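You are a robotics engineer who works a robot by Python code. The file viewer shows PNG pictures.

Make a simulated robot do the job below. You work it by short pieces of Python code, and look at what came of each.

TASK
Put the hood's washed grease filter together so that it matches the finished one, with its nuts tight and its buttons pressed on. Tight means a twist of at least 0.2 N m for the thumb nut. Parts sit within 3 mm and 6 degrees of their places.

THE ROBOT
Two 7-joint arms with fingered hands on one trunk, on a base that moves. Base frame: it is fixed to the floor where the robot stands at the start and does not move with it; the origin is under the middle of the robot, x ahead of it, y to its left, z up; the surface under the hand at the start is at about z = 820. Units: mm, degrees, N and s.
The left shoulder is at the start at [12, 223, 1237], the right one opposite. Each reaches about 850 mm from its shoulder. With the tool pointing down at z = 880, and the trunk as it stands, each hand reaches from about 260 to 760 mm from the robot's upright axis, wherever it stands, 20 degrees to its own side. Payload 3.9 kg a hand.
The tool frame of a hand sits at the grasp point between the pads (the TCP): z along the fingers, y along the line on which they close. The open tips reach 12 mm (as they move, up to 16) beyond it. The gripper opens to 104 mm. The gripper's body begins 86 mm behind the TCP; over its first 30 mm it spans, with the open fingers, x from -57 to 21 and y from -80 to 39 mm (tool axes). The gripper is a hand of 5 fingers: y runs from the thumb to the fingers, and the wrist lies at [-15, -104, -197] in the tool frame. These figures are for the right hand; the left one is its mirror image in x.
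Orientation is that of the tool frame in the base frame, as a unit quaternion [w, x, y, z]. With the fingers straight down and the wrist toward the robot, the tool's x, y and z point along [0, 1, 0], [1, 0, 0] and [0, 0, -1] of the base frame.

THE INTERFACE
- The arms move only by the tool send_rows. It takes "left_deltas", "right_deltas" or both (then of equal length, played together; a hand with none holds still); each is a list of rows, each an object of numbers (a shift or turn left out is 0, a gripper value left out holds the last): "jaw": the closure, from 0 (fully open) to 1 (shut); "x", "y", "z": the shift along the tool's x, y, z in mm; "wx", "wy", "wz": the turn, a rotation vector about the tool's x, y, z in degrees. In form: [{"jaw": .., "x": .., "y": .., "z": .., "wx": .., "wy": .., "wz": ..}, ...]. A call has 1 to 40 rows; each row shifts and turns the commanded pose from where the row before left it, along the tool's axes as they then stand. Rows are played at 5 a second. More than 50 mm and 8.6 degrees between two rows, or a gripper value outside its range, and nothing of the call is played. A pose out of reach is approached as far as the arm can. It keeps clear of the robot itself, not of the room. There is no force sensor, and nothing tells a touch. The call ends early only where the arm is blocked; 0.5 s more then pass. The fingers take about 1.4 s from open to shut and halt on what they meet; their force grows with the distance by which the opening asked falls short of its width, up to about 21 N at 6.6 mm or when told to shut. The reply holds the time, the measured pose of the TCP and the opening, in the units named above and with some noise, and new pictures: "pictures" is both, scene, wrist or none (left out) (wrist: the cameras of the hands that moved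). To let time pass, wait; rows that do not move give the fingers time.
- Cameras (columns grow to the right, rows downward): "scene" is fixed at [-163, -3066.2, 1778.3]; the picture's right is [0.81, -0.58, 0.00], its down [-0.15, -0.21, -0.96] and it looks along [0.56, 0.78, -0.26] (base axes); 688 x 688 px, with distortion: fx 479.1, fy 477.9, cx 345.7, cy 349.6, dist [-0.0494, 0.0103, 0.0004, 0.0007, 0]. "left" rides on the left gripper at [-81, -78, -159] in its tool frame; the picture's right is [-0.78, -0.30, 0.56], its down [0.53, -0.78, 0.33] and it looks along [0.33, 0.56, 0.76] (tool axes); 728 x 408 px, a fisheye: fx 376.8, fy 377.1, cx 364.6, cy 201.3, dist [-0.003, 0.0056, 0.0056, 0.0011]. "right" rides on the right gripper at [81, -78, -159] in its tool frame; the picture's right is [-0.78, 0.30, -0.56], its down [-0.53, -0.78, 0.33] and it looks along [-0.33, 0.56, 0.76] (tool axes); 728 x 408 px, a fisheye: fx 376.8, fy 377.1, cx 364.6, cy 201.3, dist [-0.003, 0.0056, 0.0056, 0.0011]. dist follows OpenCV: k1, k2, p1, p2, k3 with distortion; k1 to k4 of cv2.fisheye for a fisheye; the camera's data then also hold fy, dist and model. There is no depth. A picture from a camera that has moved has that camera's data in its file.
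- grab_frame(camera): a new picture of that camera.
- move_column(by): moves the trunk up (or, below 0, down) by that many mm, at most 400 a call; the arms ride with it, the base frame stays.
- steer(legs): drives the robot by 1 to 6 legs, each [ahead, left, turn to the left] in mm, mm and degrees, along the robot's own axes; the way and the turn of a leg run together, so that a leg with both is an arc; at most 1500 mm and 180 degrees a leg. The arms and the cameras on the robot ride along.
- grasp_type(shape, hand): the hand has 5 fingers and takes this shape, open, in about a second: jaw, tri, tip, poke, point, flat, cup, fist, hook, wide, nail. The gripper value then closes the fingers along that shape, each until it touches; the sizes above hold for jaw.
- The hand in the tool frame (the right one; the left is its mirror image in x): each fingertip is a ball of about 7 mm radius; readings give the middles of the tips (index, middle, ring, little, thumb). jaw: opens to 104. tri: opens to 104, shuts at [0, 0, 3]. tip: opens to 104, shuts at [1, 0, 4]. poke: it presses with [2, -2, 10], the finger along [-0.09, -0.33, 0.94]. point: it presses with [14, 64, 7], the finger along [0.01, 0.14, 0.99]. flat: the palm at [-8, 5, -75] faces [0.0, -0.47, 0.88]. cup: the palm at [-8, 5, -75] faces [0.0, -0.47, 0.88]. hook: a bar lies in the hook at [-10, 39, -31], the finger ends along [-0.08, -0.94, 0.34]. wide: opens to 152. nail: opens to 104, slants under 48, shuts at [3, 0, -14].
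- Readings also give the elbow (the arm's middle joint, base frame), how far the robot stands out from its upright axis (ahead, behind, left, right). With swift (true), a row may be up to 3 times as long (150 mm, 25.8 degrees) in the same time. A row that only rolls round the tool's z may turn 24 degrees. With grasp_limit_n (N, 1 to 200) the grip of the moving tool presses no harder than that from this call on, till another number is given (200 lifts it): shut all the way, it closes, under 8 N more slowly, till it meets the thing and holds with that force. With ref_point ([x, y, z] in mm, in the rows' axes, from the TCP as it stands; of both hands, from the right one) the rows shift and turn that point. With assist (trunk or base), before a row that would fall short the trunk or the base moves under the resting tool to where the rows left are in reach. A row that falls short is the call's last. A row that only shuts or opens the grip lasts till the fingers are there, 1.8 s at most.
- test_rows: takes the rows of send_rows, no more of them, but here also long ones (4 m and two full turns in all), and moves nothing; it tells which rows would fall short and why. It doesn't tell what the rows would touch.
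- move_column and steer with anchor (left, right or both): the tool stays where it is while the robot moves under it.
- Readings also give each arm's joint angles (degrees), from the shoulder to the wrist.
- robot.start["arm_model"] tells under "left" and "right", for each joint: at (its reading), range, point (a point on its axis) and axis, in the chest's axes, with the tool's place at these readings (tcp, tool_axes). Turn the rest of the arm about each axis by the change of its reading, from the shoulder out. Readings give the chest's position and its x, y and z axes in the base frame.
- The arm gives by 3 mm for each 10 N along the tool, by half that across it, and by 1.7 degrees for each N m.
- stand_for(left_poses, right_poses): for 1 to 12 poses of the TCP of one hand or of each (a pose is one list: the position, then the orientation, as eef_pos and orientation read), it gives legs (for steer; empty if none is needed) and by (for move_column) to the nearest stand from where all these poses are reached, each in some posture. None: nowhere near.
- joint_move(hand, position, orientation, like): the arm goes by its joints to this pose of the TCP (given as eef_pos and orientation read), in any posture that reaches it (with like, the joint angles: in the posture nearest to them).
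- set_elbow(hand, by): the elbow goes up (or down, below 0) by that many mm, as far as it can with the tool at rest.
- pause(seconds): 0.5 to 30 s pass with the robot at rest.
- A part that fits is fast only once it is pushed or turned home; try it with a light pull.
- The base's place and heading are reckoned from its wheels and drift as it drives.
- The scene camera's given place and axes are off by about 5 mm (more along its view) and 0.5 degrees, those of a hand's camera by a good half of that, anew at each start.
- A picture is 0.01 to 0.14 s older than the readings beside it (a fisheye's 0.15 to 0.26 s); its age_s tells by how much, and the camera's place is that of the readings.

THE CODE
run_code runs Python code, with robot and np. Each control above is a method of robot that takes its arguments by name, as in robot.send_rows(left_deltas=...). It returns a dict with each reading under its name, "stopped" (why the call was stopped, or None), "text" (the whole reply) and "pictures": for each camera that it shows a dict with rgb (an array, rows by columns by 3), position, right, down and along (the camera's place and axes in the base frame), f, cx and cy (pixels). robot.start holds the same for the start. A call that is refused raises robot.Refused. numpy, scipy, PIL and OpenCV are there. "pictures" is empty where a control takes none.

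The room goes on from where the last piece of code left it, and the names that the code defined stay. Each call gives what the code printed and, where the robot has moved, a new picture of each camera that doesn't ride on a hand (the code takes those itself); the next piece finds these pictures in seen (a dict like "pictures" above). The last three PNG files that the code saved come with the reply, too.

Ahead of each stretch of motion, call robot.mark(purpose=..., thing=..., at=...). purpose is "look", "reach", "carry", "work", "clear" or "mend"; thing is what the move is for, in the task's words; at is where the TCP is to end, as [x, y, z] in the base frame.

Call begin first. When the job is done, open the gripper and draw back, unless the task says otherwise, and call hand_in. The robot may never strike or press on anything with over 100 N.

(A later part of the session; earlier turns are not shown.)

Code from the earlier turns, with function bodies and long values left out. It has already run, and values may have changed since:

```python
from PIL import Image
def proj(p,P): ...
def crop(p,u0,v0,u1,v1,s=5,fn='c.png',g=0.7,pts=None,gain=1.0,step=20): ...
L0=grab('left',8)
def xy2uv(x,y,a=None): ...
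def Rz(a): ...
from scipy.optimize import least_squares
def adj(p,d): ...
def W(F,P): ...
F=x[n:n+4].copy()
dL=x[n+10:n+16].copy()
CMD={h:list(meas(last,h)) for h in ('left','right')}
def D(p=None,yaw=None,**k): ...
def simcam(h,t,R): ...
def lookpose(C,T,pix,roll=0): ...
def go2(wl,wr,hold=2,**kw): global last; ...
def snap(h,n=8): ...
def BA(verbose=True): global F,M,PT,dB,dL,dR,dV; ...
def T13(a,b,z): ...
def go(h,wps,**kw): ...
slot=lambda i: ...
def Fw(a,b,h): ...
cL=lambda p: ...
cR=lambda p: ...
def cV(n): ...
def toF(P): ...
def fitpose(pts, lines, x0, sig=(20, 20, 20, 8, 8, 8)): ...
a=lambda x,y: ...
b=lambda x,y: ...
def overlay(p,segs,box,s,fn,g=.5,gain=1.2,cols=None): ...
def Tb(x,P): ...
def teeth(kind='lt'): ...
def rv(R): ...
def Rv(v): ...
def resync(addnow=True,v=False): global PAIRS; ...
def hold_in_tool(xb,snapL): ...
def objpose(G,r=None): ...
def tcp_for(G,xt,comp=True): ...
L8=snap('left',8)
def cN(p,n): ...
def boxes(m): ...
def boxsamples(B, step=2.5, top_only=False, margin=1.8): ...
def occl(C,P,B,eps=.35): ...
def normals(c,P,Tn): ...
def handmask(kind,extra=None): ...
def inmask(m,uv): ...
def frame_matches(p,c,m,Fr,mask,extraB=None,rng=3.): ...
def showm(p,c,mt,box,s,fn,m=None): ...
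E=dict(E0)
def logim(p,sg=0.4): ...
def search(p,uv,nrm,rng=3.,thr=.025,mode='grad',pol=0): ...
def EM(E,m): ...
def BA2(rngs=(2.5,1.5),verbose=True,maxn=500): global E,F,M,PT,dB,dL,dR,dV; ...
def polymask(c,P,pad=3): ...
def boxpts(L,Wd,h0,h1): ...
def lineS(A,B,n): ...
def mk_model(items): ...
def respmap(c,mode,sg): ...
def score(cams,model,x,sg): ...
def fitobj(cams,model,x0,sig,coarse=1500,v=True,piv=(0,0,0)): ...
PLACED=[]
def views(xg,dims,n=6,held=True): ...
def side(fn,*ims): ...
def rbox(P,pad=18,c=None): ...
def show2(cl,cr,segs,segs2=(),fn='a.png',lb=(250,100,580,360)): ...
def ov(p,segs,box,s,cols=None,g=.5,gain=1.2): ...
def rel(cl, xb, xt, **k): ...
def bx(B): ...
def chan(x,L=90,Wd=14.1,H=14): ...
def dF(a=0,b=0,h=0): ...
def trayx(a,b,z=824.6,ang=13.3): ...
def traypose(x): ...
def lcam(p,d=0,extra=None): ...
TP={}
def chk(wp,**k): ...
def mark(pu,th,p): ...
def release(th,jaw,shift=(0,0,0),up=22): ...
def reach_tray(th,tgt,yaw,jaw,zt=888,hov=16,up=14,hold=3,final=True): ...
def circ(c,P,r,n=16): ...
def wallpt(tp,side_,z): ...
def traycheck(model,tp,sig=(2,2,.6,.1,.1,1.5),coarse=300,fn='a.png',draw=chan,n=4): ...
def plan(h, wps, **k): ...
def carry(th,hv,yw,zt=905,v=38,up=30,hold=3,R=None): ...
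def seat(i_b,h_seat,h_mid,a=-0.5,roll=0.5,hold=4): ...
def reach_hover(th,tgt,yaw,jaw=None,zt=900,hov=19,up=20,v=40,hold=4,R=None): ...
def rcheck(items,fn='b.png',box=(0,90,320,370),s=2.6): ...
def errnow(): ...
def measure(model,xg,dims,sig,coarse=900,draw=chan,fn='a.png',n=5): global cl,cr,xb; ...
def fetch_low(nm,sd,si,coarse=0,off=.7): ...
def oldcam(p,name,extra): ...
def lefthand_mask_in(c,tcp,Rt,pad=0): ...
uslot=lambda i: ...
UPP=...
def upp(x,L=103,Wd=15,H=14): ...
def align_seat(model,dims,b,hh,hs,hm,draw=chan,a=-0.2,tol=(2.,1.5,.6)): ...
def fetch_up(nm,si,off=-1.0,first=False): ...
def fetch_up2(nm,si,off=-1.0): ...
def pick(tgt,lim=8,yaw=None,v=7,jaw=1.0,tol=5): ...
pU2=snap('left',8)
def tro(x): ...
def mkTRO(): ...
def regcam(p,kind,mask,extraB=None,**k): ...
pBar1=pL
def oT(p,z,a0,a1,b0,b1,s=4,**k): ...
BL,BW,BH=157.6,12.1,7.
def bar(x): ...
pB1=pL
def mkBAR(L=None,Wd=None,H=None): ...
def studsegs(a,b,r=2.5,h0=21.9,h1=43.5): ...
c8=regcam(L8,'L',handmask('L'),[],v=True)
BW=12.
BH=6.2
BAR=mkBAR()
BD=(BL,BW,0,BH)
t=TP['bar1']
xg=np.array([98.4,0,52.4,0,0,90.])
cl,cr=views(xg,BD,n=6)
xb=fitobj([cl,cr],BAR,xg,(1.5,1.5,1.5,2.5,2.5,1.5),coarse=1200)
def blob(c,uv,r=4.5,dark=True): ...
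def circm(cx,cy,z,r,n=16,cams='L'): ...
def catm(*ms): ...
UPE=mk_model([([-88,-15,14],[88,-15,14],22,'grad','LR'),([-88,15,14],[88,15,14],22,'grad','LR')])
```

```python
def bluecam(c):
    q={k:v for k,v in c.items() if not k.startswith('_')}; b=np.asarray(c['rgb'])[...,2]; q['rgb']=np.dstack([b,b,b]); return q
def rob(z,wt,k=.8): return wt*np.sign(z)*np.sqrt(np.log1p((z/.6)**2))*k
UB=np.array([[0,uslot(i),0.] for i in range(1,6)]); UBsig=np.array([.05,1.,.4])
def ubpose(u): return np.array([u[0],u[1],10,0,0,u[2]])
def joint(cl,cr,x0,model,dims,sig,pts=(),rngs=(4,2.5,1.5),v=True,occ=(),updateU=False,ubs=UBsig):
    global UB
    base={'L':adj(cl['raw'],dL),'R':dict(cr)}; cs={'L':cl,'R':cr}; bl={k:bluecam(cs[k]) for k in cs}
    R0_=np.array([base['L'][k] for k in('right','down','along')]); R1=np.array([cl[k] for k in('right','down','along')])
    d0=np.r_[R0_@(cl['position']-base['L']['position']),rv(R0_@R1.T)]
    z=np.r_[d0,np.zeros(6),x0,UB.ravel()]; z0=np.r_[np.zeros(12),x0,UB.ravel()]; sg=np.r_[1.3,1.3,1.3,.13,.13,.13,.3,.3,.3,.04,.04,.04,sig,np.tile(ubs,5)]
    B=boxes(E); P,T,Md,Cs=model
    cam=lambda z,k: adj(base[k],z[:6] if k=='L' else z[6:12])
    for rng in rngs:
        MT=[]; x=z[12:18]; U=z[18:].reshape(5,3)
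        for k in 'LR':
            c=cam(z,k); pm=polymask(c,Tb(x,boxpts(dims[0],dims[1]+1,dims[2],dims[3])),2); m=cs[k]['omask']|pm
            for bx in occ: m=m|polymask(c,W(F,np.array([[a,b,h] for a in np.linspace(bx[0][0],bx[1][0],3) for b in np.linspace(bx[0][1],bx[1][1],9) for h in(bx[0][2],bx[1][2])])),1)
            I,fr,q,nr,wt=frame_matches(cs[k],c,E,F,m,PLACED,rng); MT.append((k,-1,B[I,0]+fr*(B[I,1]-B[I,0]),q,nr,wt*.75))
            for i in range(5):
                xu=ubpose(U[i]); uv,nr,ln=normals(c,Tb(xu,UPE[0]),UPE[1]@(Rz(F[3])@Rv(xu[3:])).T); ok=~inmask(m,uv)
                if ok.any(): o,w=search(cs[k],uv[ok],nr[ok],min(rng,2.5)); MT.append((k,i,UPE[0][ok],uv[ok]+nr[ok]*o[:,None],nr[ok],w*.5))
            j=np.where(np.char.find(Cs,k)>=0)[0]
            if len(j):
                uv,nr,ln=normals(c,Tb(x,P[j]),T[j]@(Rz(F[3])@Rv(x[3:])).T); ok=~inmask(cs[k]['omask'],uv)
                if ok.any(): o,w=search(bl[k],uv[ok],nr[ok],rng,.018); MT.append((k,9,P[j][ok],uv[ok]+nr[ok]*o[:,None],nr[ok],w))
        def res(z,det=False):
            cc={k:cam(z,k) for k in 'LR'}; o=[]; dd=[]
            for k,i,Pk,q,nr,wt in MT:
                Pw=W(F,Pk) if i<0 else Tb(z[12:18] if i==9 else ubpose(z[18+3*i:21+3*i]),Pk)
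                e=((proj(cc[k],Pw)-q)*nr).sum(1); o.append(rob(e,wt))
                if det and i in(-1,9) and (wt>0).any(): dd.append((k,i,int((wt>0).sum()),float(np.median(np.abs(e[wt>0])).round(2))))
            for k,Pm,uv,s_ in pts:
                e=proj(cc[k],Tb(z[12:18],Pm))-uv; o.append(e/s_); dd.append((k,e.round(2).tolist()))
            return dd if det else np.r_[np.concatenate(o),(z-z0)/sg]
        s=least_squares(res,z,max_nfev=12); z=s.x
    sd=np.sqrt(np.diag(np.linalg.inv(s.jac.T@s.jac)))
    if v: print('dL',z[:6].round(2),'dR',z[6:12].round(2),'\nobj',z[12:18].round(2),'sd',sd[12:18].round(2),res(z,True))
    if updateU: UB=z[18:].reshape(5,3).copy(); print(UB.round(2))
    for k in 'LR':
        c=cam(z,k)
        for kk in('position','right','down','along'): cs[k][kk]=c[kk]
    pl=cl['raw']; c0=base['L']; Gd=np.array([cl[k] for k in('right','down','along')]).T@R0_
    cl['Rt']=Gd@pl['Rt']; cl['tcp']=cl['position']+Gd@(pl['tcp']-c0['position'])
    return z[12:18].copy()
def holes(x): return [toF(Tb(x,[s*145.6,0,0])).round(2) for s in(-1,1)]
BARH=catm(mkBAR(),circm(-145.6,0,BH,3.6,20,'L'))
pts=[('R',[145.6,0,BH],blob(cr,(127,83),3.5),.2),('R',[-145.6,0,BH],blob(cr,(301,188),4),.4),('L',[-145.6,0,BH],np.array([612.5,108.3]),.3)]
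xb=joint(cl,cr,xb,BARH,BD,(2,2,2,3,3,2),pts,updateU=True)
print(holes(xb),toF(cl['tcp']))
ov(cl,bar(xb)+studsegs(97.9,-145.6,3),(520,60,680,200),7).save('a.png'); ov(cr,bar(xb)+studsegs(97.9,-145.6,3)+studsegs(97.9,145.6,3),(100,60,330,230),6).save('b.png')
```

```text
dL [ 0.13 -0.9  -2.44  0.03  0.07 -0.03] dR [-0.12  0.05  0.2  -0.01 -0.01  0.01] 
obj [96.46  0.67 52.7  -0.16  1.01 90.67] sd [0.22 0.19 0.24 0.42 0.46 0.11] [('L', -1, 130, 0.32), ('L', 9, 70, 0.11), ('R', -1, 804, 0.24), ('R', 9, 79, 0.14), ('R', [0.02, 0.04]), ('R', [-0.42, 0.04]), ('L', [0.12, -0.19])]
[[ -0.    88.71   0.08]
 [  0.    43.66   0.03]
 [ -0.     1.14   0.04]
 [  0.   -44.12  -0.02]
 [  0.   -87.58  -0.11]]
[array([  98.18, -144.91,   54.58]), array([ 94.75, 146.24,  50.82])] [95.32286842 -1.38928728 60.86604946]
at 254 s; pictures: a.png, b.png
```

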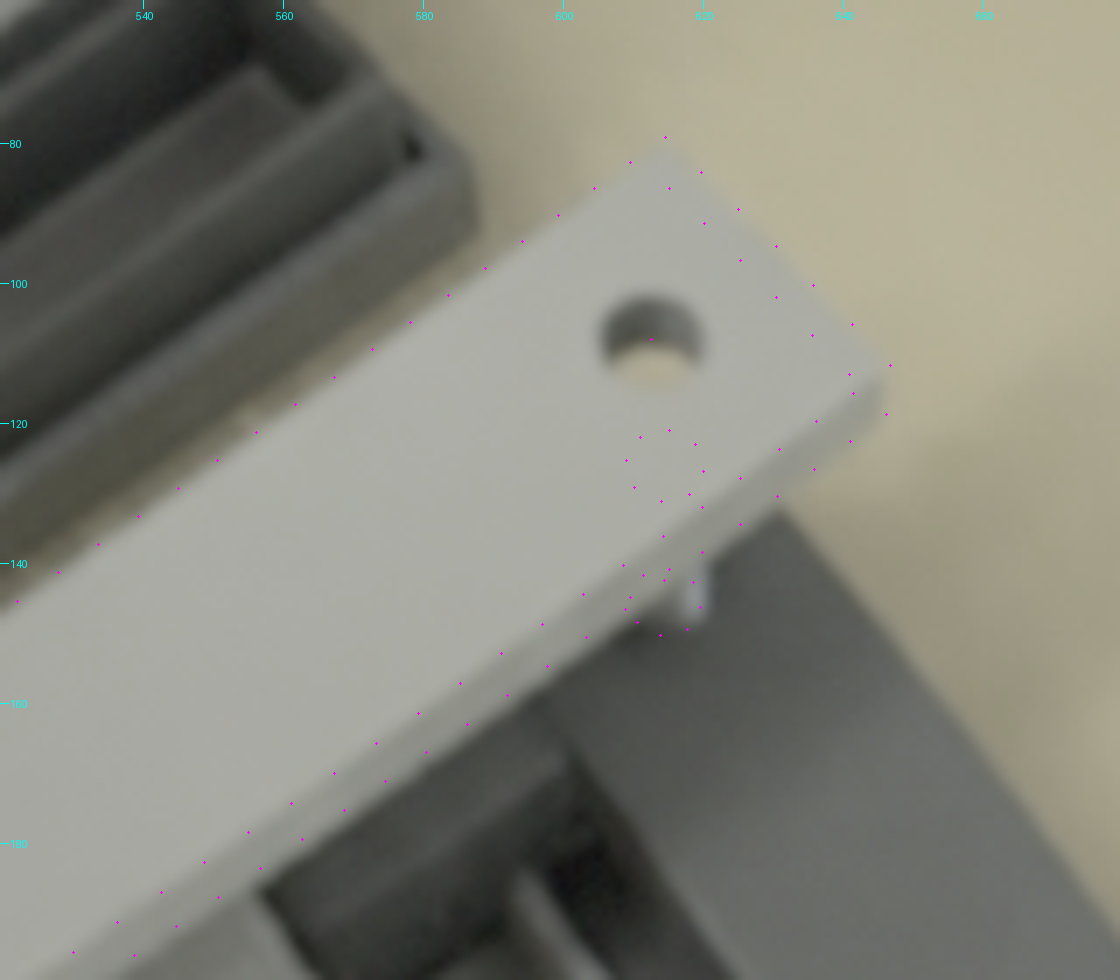

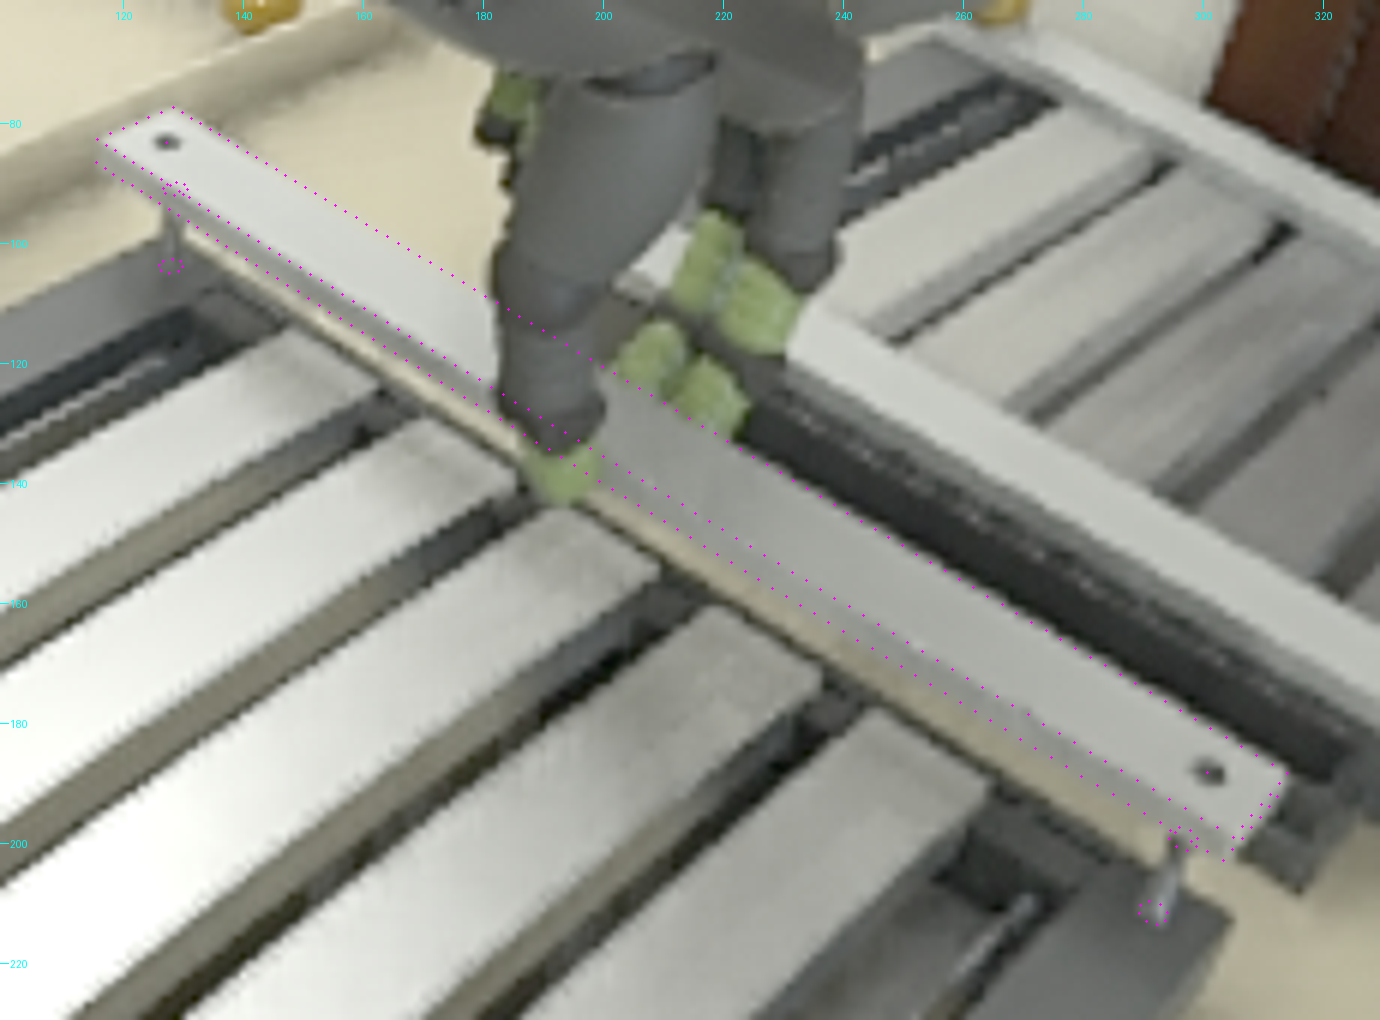

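```python
def holeL(c,x,s=-1):
    return None
def barmeas(xg,sig=(1,1,1.2,2,1,.6),fn=True,lh=True):
    global cl,cr,xb
    cl,cr=views(xg,BD,n=8)
    x=joint(cl,cr,xg,BARH,BD,sig,(),rngs=(4,),v=False)
    pts=[]
    for s_,r_,sg_ in ((1,3.5,.2),(-1,4,.45)):
        uv=proj(cr,Tb(x,[s_*145.6,0,BH]))
        if 8<uv[0]<720 and lh: pts.append(('R',[s_*145.6,0,BH],blob(cr,uv,r_),sg_))
    xb=joint(cl,cr,x,BARH,BD,np.array(sig)*2,pts,rngs=(3,2,1.5))
    print('holes',holes(xb),'tcp',toF(cl['tcp']).round(2),'err',errnow().round(1))
    if fn:
        a=np.sign(xg[0])*97.9; sg=bar(xb); st=studsegs(a,-145.6,3)+studsegs(a,145.6,3); co=[(255,0,255)]*len(sg)+[(0,255,0)]*len(st)
        def bx(c,b,w): u,v=proj(c,Fw(a,b,40)).astype(int); u=max(u,w); return (u-w,v-w,u+w,v+w)
        side('a.png',ov(cl,sg+st,bx(cl,-145.6,45),6,co),ov(cr,sg+st,bx(cr,145.6,22),12.2,co),ov(cr,sg+st,bx(cr,-145.6,27),10,co))
    return xb
xt=np.array([97.9,0,46.0,0,0,90.])
go('left',[rel(cl,xb,xt,v=4,w=2)],blend=.5,hold=5)
barmeas(xt)
```

```text
t 255.2 left pos [ 704.9 -111.4  874.1] yaw 10.71 err [-1.6  0.2  0.1] [ 0.09  0.07 -0.1 ] gap 18.1 stop None
   tips [[-9.3, 15.7, 3.8], [10.3, 15.6, 4.1], [0.2, -16.9, 2.8]] q [56.8, 28.2, -67.6, 82.2, 23.7, -82.0, 77.3] elb [447.7, 147.1, 1079.9]
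reg L [-0.78 -0.49 -0.51  0.04 -0.09  0.09] n 101 med 0.34
reg R [-0.36 -0.29  0.13  0.02 -0.02 -0.  ] n 706 med 0.23
dL [-1.9  -0.99 -0.12  0.05  0.   -0.03] dR [-0.05 -0.    0.03  0.   -0.01  0.01] 
obj [97.8   0.65 45.1   0.8  -0.1  89.92] sd [0.24 0.2  0.26 0.41 0.45 0.11] [('L', -1, 126, 0.38), ('L', 9, 73, 0.13), ('R', -1, 726, 0.24), ('R', 9, 83, 0.13), ('R', [0.04, -0.04]), ('R', [-0.05, 0.09])]
holes [array([  97.6 , -144.94,   43.65]), array([ 97.99, 146.24,  46.56])] tcp [99.02  0.52 53.84] err [-1.6  0.2  0.1]
at 255 s; pictures: scene, a.png
```

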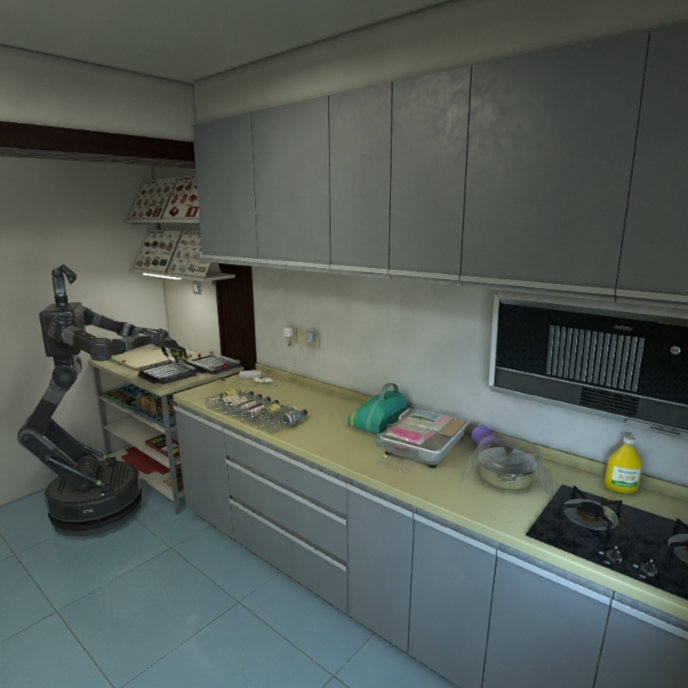

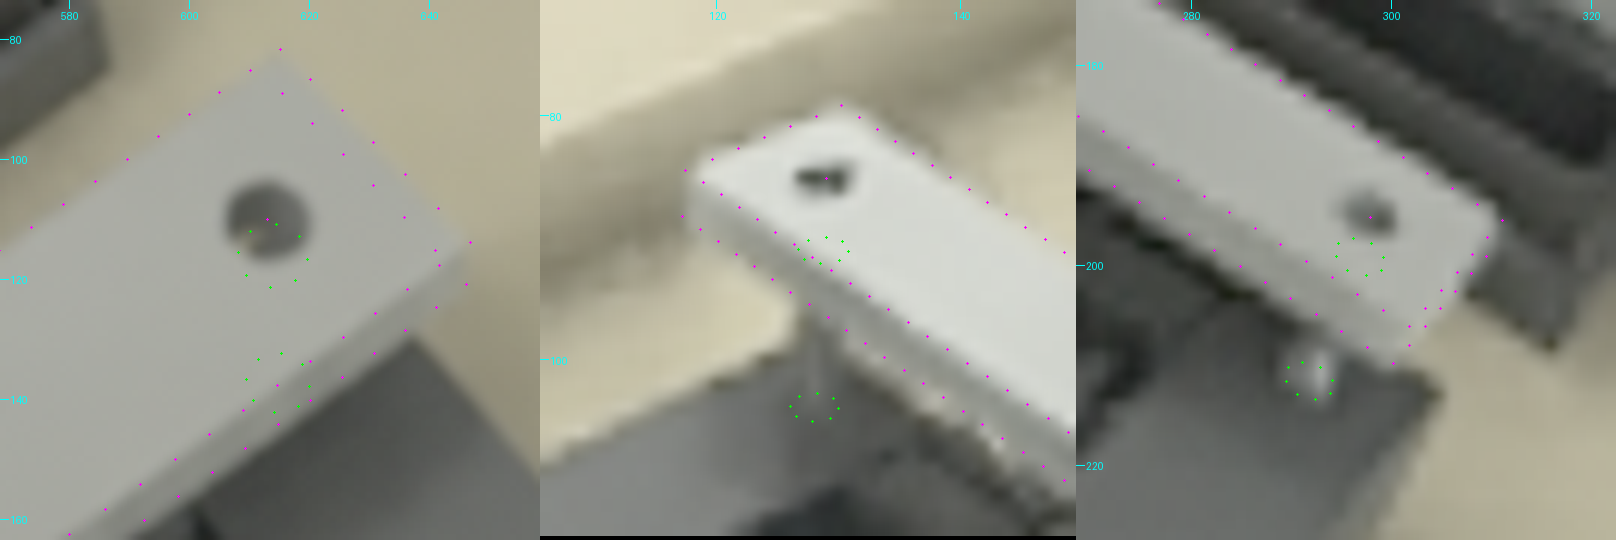

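```python
x1=np.array([97.9,0,45.0,0.3,0,90.]); x2=np.array([97.9,0,39.0,0,0,90.])
go('left',[rel(cl,xb,x1,t=1),rel(cl,xb,x2,v=2)],blend=0,hold=4)
barmeas(x2,sig=(1,1,2,2,2,.6),lh=False)
```

```text
t 256.9 left pos [ 706.  -113.   867.3] yaw 10.55 err [-0.7 -0.9 -0.6] [-0.02 -0.09 -0.34] gap 19.2 stop None
   tips [[-7.6, 16.4, 4.9], [10.3, 15.6, 4.1], [-0.2, -18.3, 3.0]] q [56.0, 28.3, -67.7, 82.2, 22.6, -80.7, 78.1] elb [448.9, 146.5, 1072.1]
reg L [-0.77 -0.34 -1.13 -0.01 -0.1   0.08] n 74 med 0.31
reg R [-0.35 -0.29  0.06  0.04 -0.02 -0.02] n 667 med 0.22
dL [-1.91 -1.1  -0.62  0.01 -0.04 -0.06] dR [-0.06  0.02  0.05 -0.   -0.01  0.01] 
obj [98.79 -0.02 38.32 -1.58  0.43 90.22] sd [0.33 0.22 0.32 0.42 0.47 0.13] [('L', -1, 100, 0.37), ('L', 9, 74, 0.08), ('R', -1, 701, 0.23), ('R', 9, 83, 0.18)]
holes [array([  99.33, -145.58,   41.58]), array([ 98.24, 145.55,  35.06])] tcp [99.48 -1.32 47.49] err [-0.7 -0.9 -0.6]
at 257 s; pictures: scene, a.png
```

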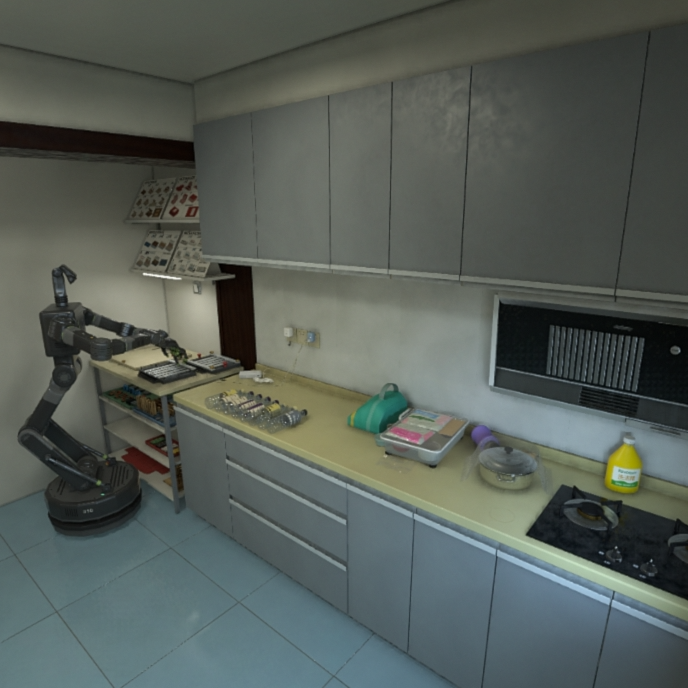

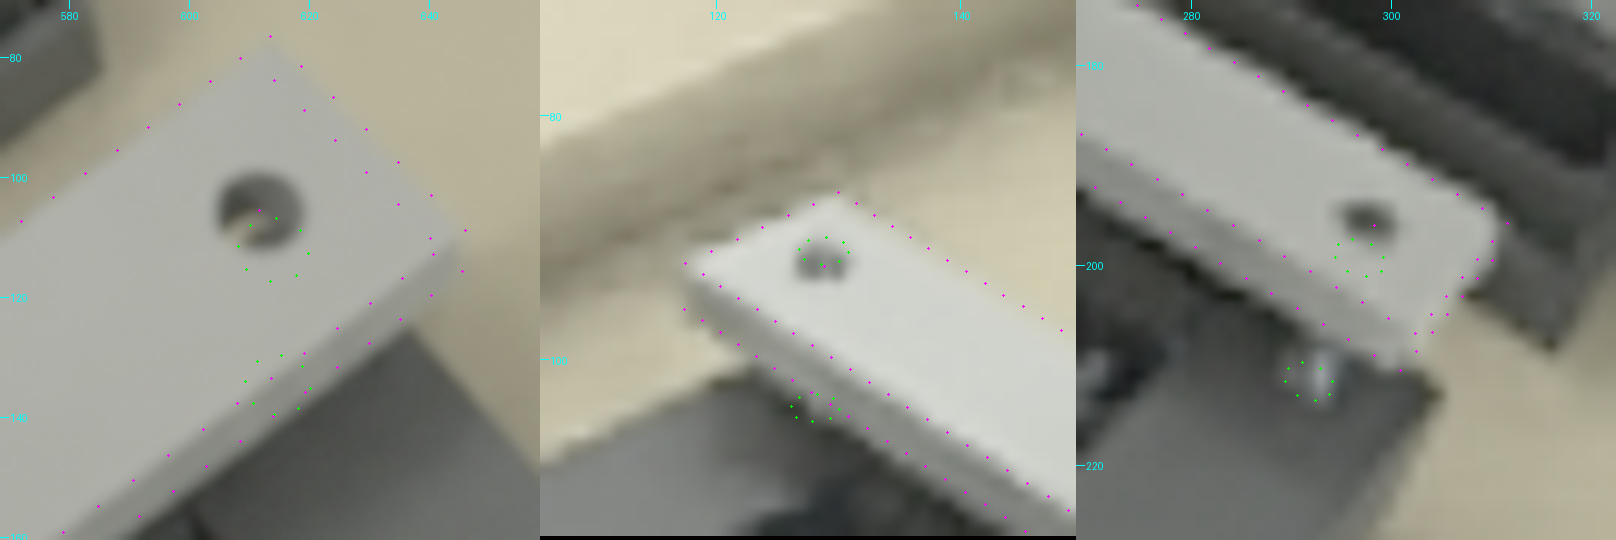

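```python
def swing(piv,deg,extra=(0,0,0),**k):
    pc,Rc=CMD['left']; t=cl['tcp']; tn=Rz(deg)@(t-piv)+piv
    return dict(p=pc+(tn-t)+np.array(extra,float),R=Rz(deg)@Rc,**k)
go('left',[swing(Fw(97.9,145.6,38),-0.42,dF(0,-.2,0),t=3)],blend=0,hold=4)
barmeas(np.array([97.9,0,38.5,-.5,0,90.]),sig=(1,1,2,2,2,.6),lh=False)
```

```text
t 258.4 left pos [ 705.2 -114.1  868.8] yaw 10.14 err [-0.4 -1.5  0.9] [ 0.06  0.   -0.33] gap 19.2 stop None
   tips [[-7.6, 16.4, 4.9], [10.3, 15.6, 4.1], [-0.2, -18.3, 3.0]] q [56.1, 28.3, -67.7, 82.4, 22.8, -80.6, 77.7] elb [449.0, 148.2, 1075.0]
reg L [-0.43  0.14 -1.53 -0.04 -0.07  0.08] n 71 med 0.28
reg R [-0.4  -0.34  0.12  0.03 -0.02 -0.02] n 667 med 0.24
dL [-1.47 -0.11 -1.46  0.    0.   -0.04] dR [-0.07  0.02  0.06 -0.01 -0.01  0.02] 
obj [97.97 -0.69 39.15 -1.3   0.29 90.38] sd [0.34 0.23 0.32 0.43 0.47 0.13] [('L', -1, 94, 0.34), ('L', 9, 74, 0.11), ('R', -1, 705, 0.25), ('R', 9, 83, 0.18)]
holes [array([  98.93, -146.27,   41.74]), array([ 97.01, 144.88,  36.56])] tcp [97.04 -2.39 48.95] err [-0.4 -1.5  0.9]
at 258 s; pictures: scene, a.png
```

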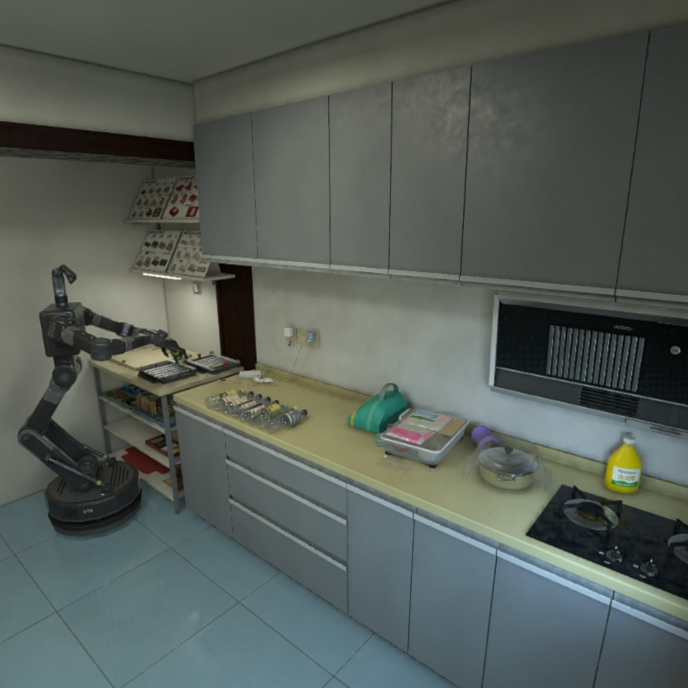

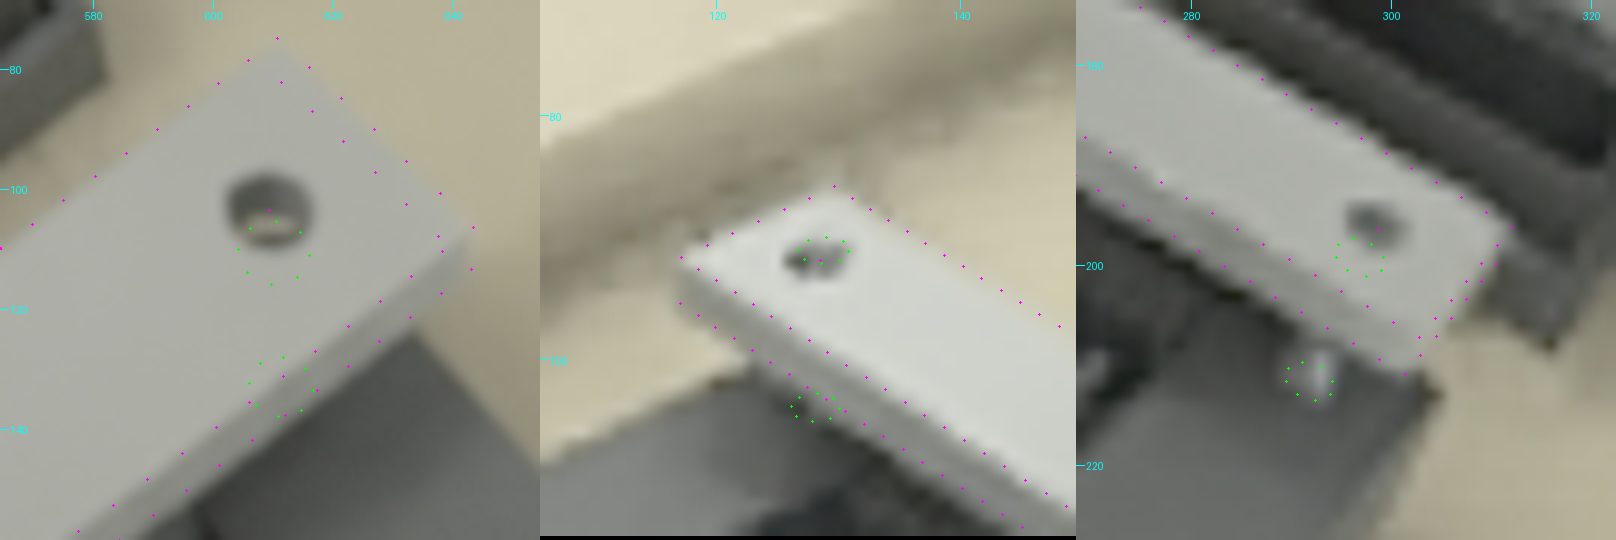

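```python
go('left',[swing(Fw(97.9,0,38),-0.4,dF(-.3,1.0,-.5),t=3)],blend=0,hold=4)
barmeas(np.array([97.9,0,38,-.5,0,90.]),sig=(1,1,2,2,2,.6),lh=False)
```

```text
t 259.9 left pos [ 705.  -111.8  868.2] yaw 10.14 err [-0.1 -0.2  0.8] [0.06 0.   0.07] gap 19.2 stop None
   tips [[-7.6, 16.4, 4.9], [10.3, 15.6, 4.1], [-0.2, -18.3, 3.0]] q [55.9, 28.5, -67.7, 82.5, 22.7, -80.5, 77.7] elb [444.7, 148.9, 1074.3]
reg L [-0.07  0.13  0.35 -0.   -0.06  0.05] n 69 med 0.29
reg R [-0.34 -0.28  0.09  0.03 -0.02 -0.02] n 657 med 0.23
dL [-0.95 -0.44  0.82  0.06  0.   -0.03] dR [-0.06  0.01  0.06 -0.01 -0.01  0.02] 
obj [98.11  0.64 38.28 -1.37  0.21 90.44] sd [0.35 0.23 0.33 0.43 0.48 0.14] [('L', -1, 96, 0.4), ('L', 9, 74, 0.12), ('R', -1, 694, 0.24), ('R', 9, 82, 0.18)]
holes [array([  99.21, -144.93,   40.84]), array([ 97.01, 146.22,  35.72])] tcp [98.89 -0.03 46.52] err [-0.1 -0.2  0.8]
at 260 s; pictures: scene, a.png
```

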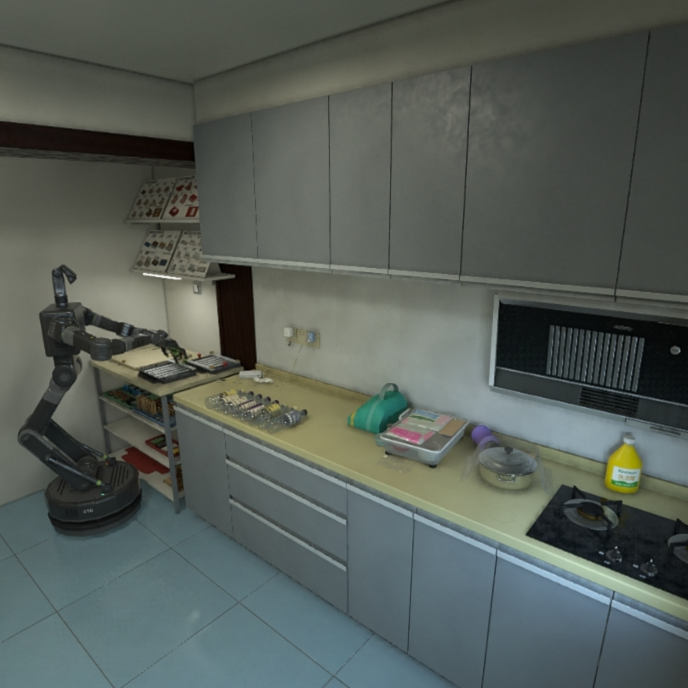

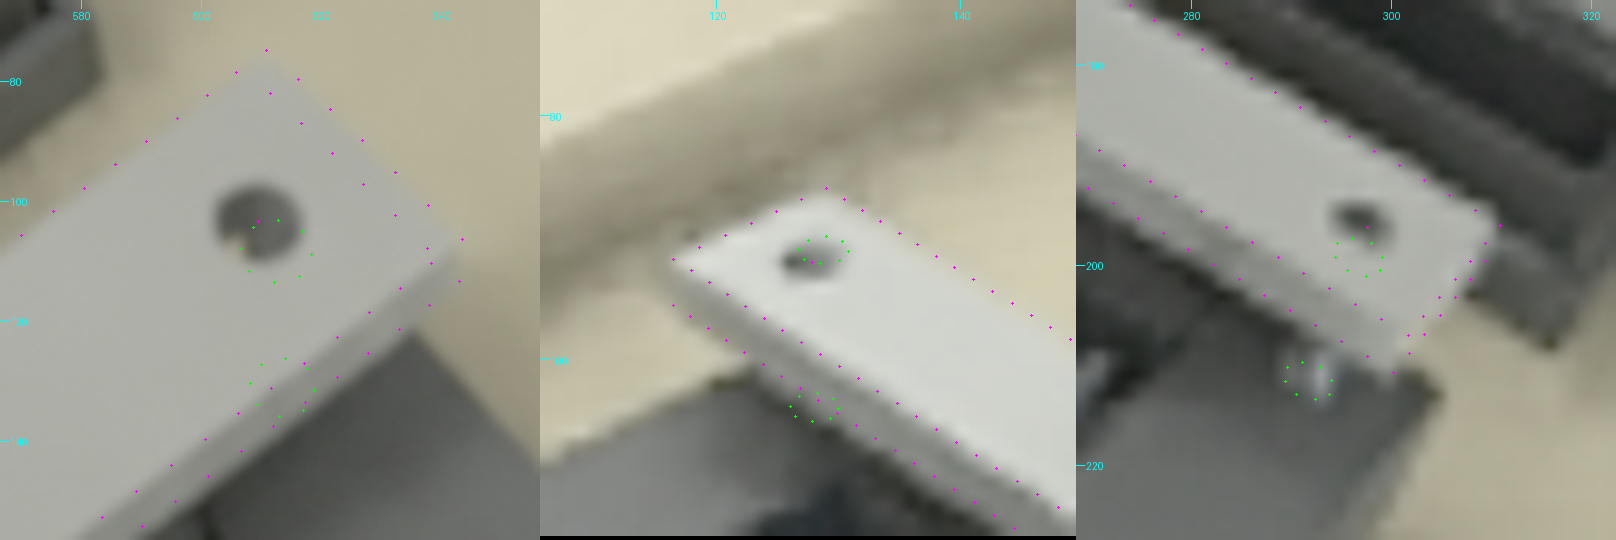

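```python
go('left',[swing(Fw(97.9,0,38),-0.1,dF(-.9,-.4,-1.0),t=3)],blend=0,hold=4)
barmeas(np.array([97.9,0,37,-.5,0,90.]),sig=(1,1,2,2,2,.6),lh=False)
```

```text
t 261.4 left pos [ 703.5 -112.3  866.9] yaw 9.65 err [-0.8 -0.1  0.5] [ 0.24 -0.14 -0.32] gap 19.0 stop None
   tips [[-8.6, 16.5, 3.5], [8.9, 14.9, 3.1], [-0.2, -18.3, 3.0]] q [55.8, 28.7, -67.7, 82.7, 22.7, -80.2, 77.4] elb [447.1, 150.0, 1075.5]
reg L [ 0.13  0.51 -0.03 -0.05 -0.06  0.06] n 68 med 0.34
reg R [-0.47 -0.35  0.23  0.02 -0.01 -0.01] n 651 med 0.22
dL [-0.7  -0.16  0.64 -0.01 -0.04 -0.06] dR [-0.05 -0.01 -0.02 -0.   -0.01  0.01] 
obj [97.56  0.6  37.14 -2.19 -1.97 90.17] sd [0.38 0.21 0.33 0.45 0.49 0.13] [('L', -1, 78, 0.39), ('L', 9, 74, 0.18), ('R', -1, 692, 0.25), ('R', 9, 83, 0.13)]
holes [array([  98.03, -145.  ,   37.51]), array([ 97.1 , 146.2 ,  36.77])] tcp [96.75 -0.12 45.11] err [-0.8 -0.1  0.5]
at 261 s; pictures: scene, a.png
```

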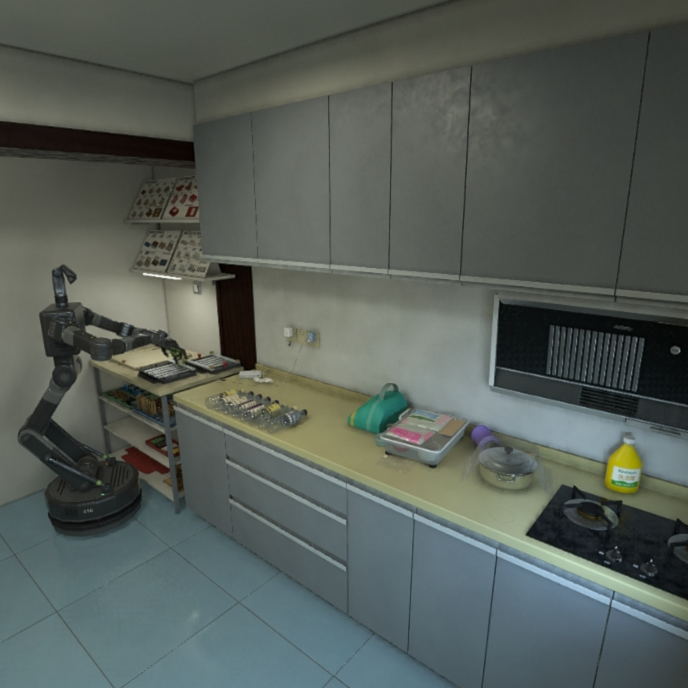

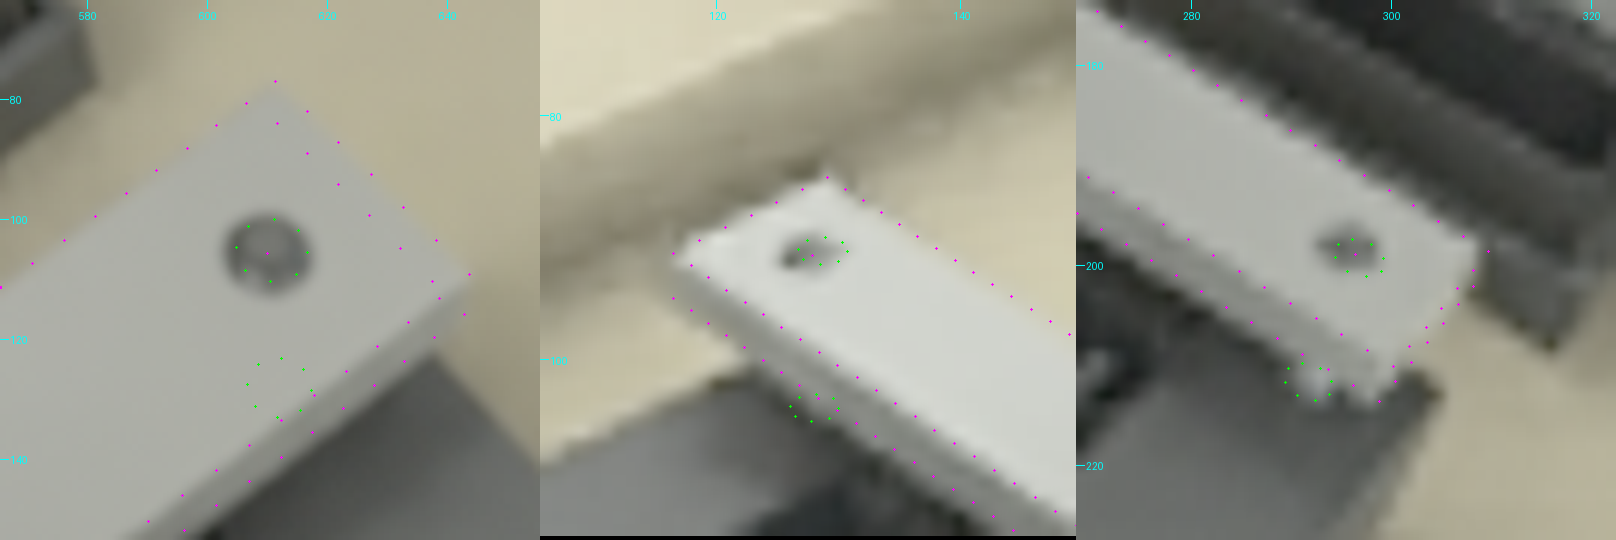

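```python
p0=CMD['left'][0].copy()
go('left',[D(p0+dF(.3,-.3,-7.5),v=4)],blend=0,quiet=True)
p0=CMD['left'][0].copy(); mark('clear','clamp bar',p0+[0,0,20])
go('left',[D(jaw=0.66)],blend=0,quiet=True)
go('left',[D(p0+[0,0,20],v=10)],blend=0,hold=2)
barmeas(np.array([97.9,0,24,0,0,90.]),sig=(1,1,2,2,2,.6),lh=False)
crop(cl,0,0,728,408,2,'b.png',.65)
```

```text
t 264.6 left pos [ 703.3 -112.6  879.5] yaw 9.57 err [-1.4 -0.2  0.6] [-0.01 -0.08 -0.41] gap 35.0 stop None
   tips [[-9.3, 24.4, 4.0], [9.1, 24.9, 3.2], [-0.2, -25.5, 3.2]] q [56.4, 28.8, -66.8, 83.8, 23.3, -81.8, 76.7] elb [447.4, 153.0, 1076.2]
reg L [-0.57 -0.01  0.01 -0.01 -0.09  0.04] n 70 med 0.25
reg R [-0.4  -0.28  0.1   0.03 -0.04 -0.  ] n 613 med 0.23
dL [-1.38 -0.28  0.25  0.04 -0.01 -0.01] dR [-0.06  0.03  0.04 -0.   -0.01  0.01] 
obj [96.41 -0.13 26.14 -0.14  0.16 89.87] sd [0.44 0.25 0.4  0.45 0.51 0.15] [('L', -1, 74, 0.33), ('L', 9, 79, 0.14), ('R', -1, 627, 0.24), ('R', 9, 88, 0.1)]
holes [array([  96.07, -145.73,   26.63]), array([ 96.74, 145.47,  25.65])] tcp [96.71 -0.17 58.45] err [-1.4 -0.2  0.6]
at 265 s; pictures: scene, a.png, b.png
```

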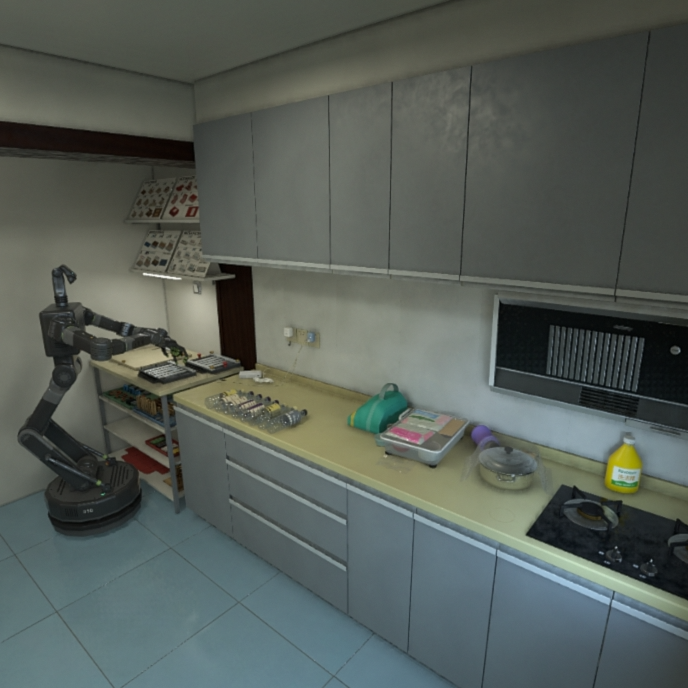

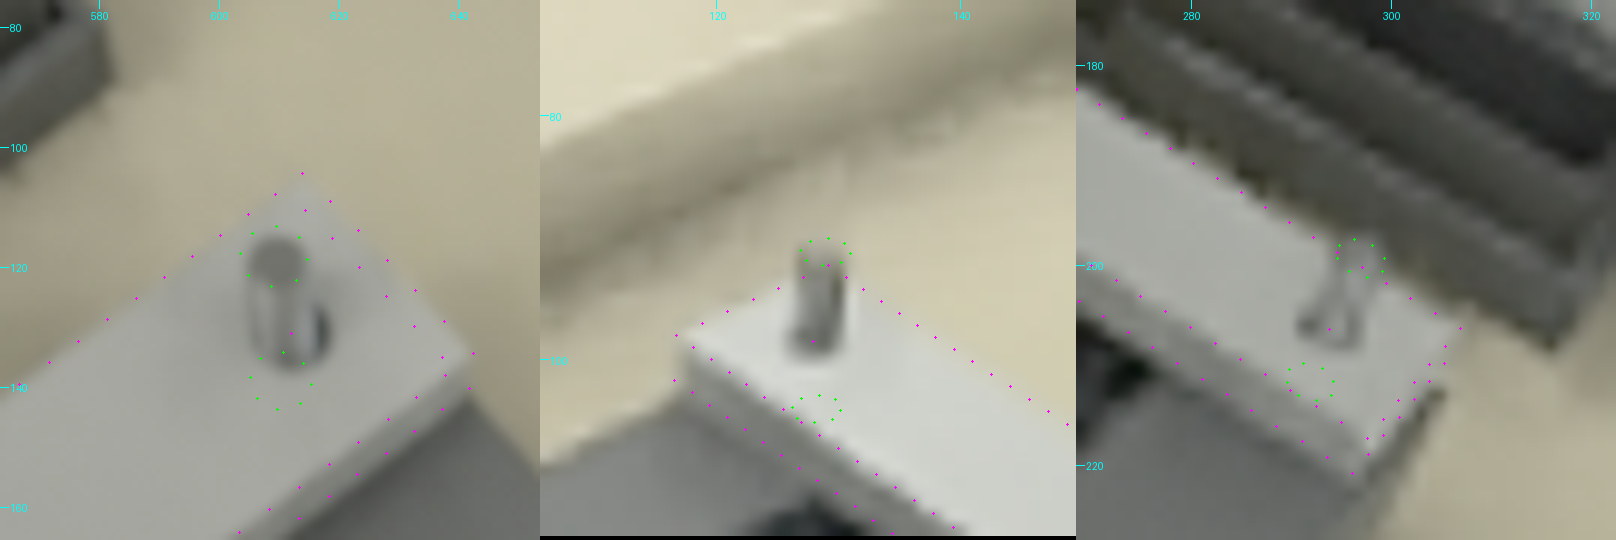

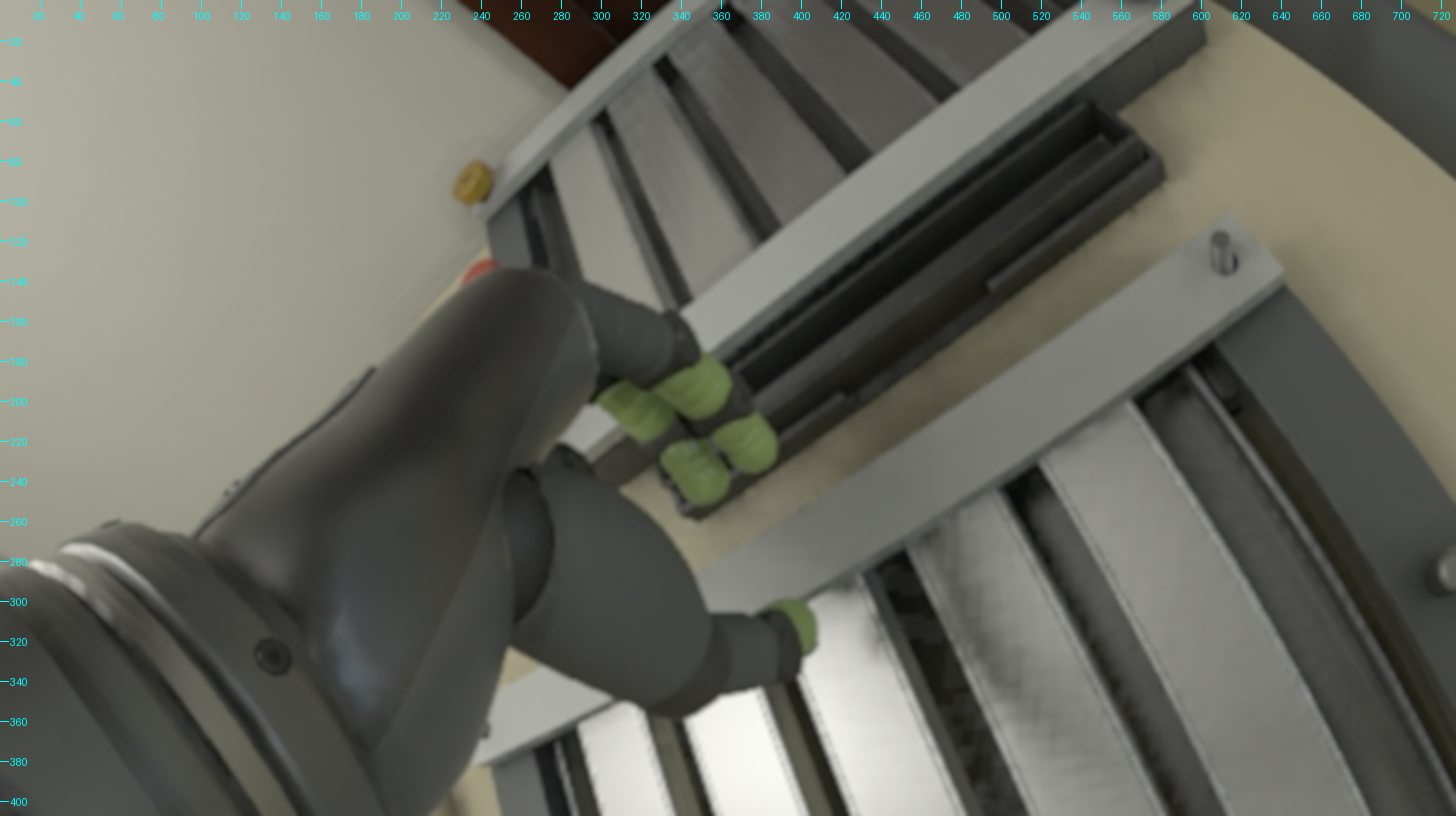

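```python
PLACED.append([[85,-158,22],[110,158,32]])
ims=[oT(p,839.5,820,920,130,300,4,grid=5,lab=4) for p in (pB1,pBar1,pU2,L0)]
o=Image.new('RGB',(ims[0].width*2,ims[0].height*2))
for i,im in enumerate(ims): o.paste(im,((i%2)*im.width,(i//2)*im.height))
o.save('a.png')
for p in (pB1,pBar1,pU2,L0): print(xy2uv(*p['position'][:2],13.3).round(),p['position'][2].round())
t=TP['bar2']; tg=T13(t[0]-.5,t[1],839.6)
r=go('left',[D(np.r_[CMD['left'][0][:2],900],v=40),D(np.r_[tg[:2],900],13.5,v=48),D(tg,v=20)],test=True)
```

```text
[720. 162.] 1018.0
[613. 197.] 1020.0
[563. 197.] 1019.0
[429. 230.] 1183.0
17 rows: every row is in reach
left fingertips at the last pose, as now bent (base frame): [[798.0, 423.0, 836.0], [794.0, 441.0, 836.0], [759.0, 449.0, 896.0], [755.0, 460.0, 902.0], [746.0, 420.0, 837.0]]
at 265 s; pictures: scene, a.png
```

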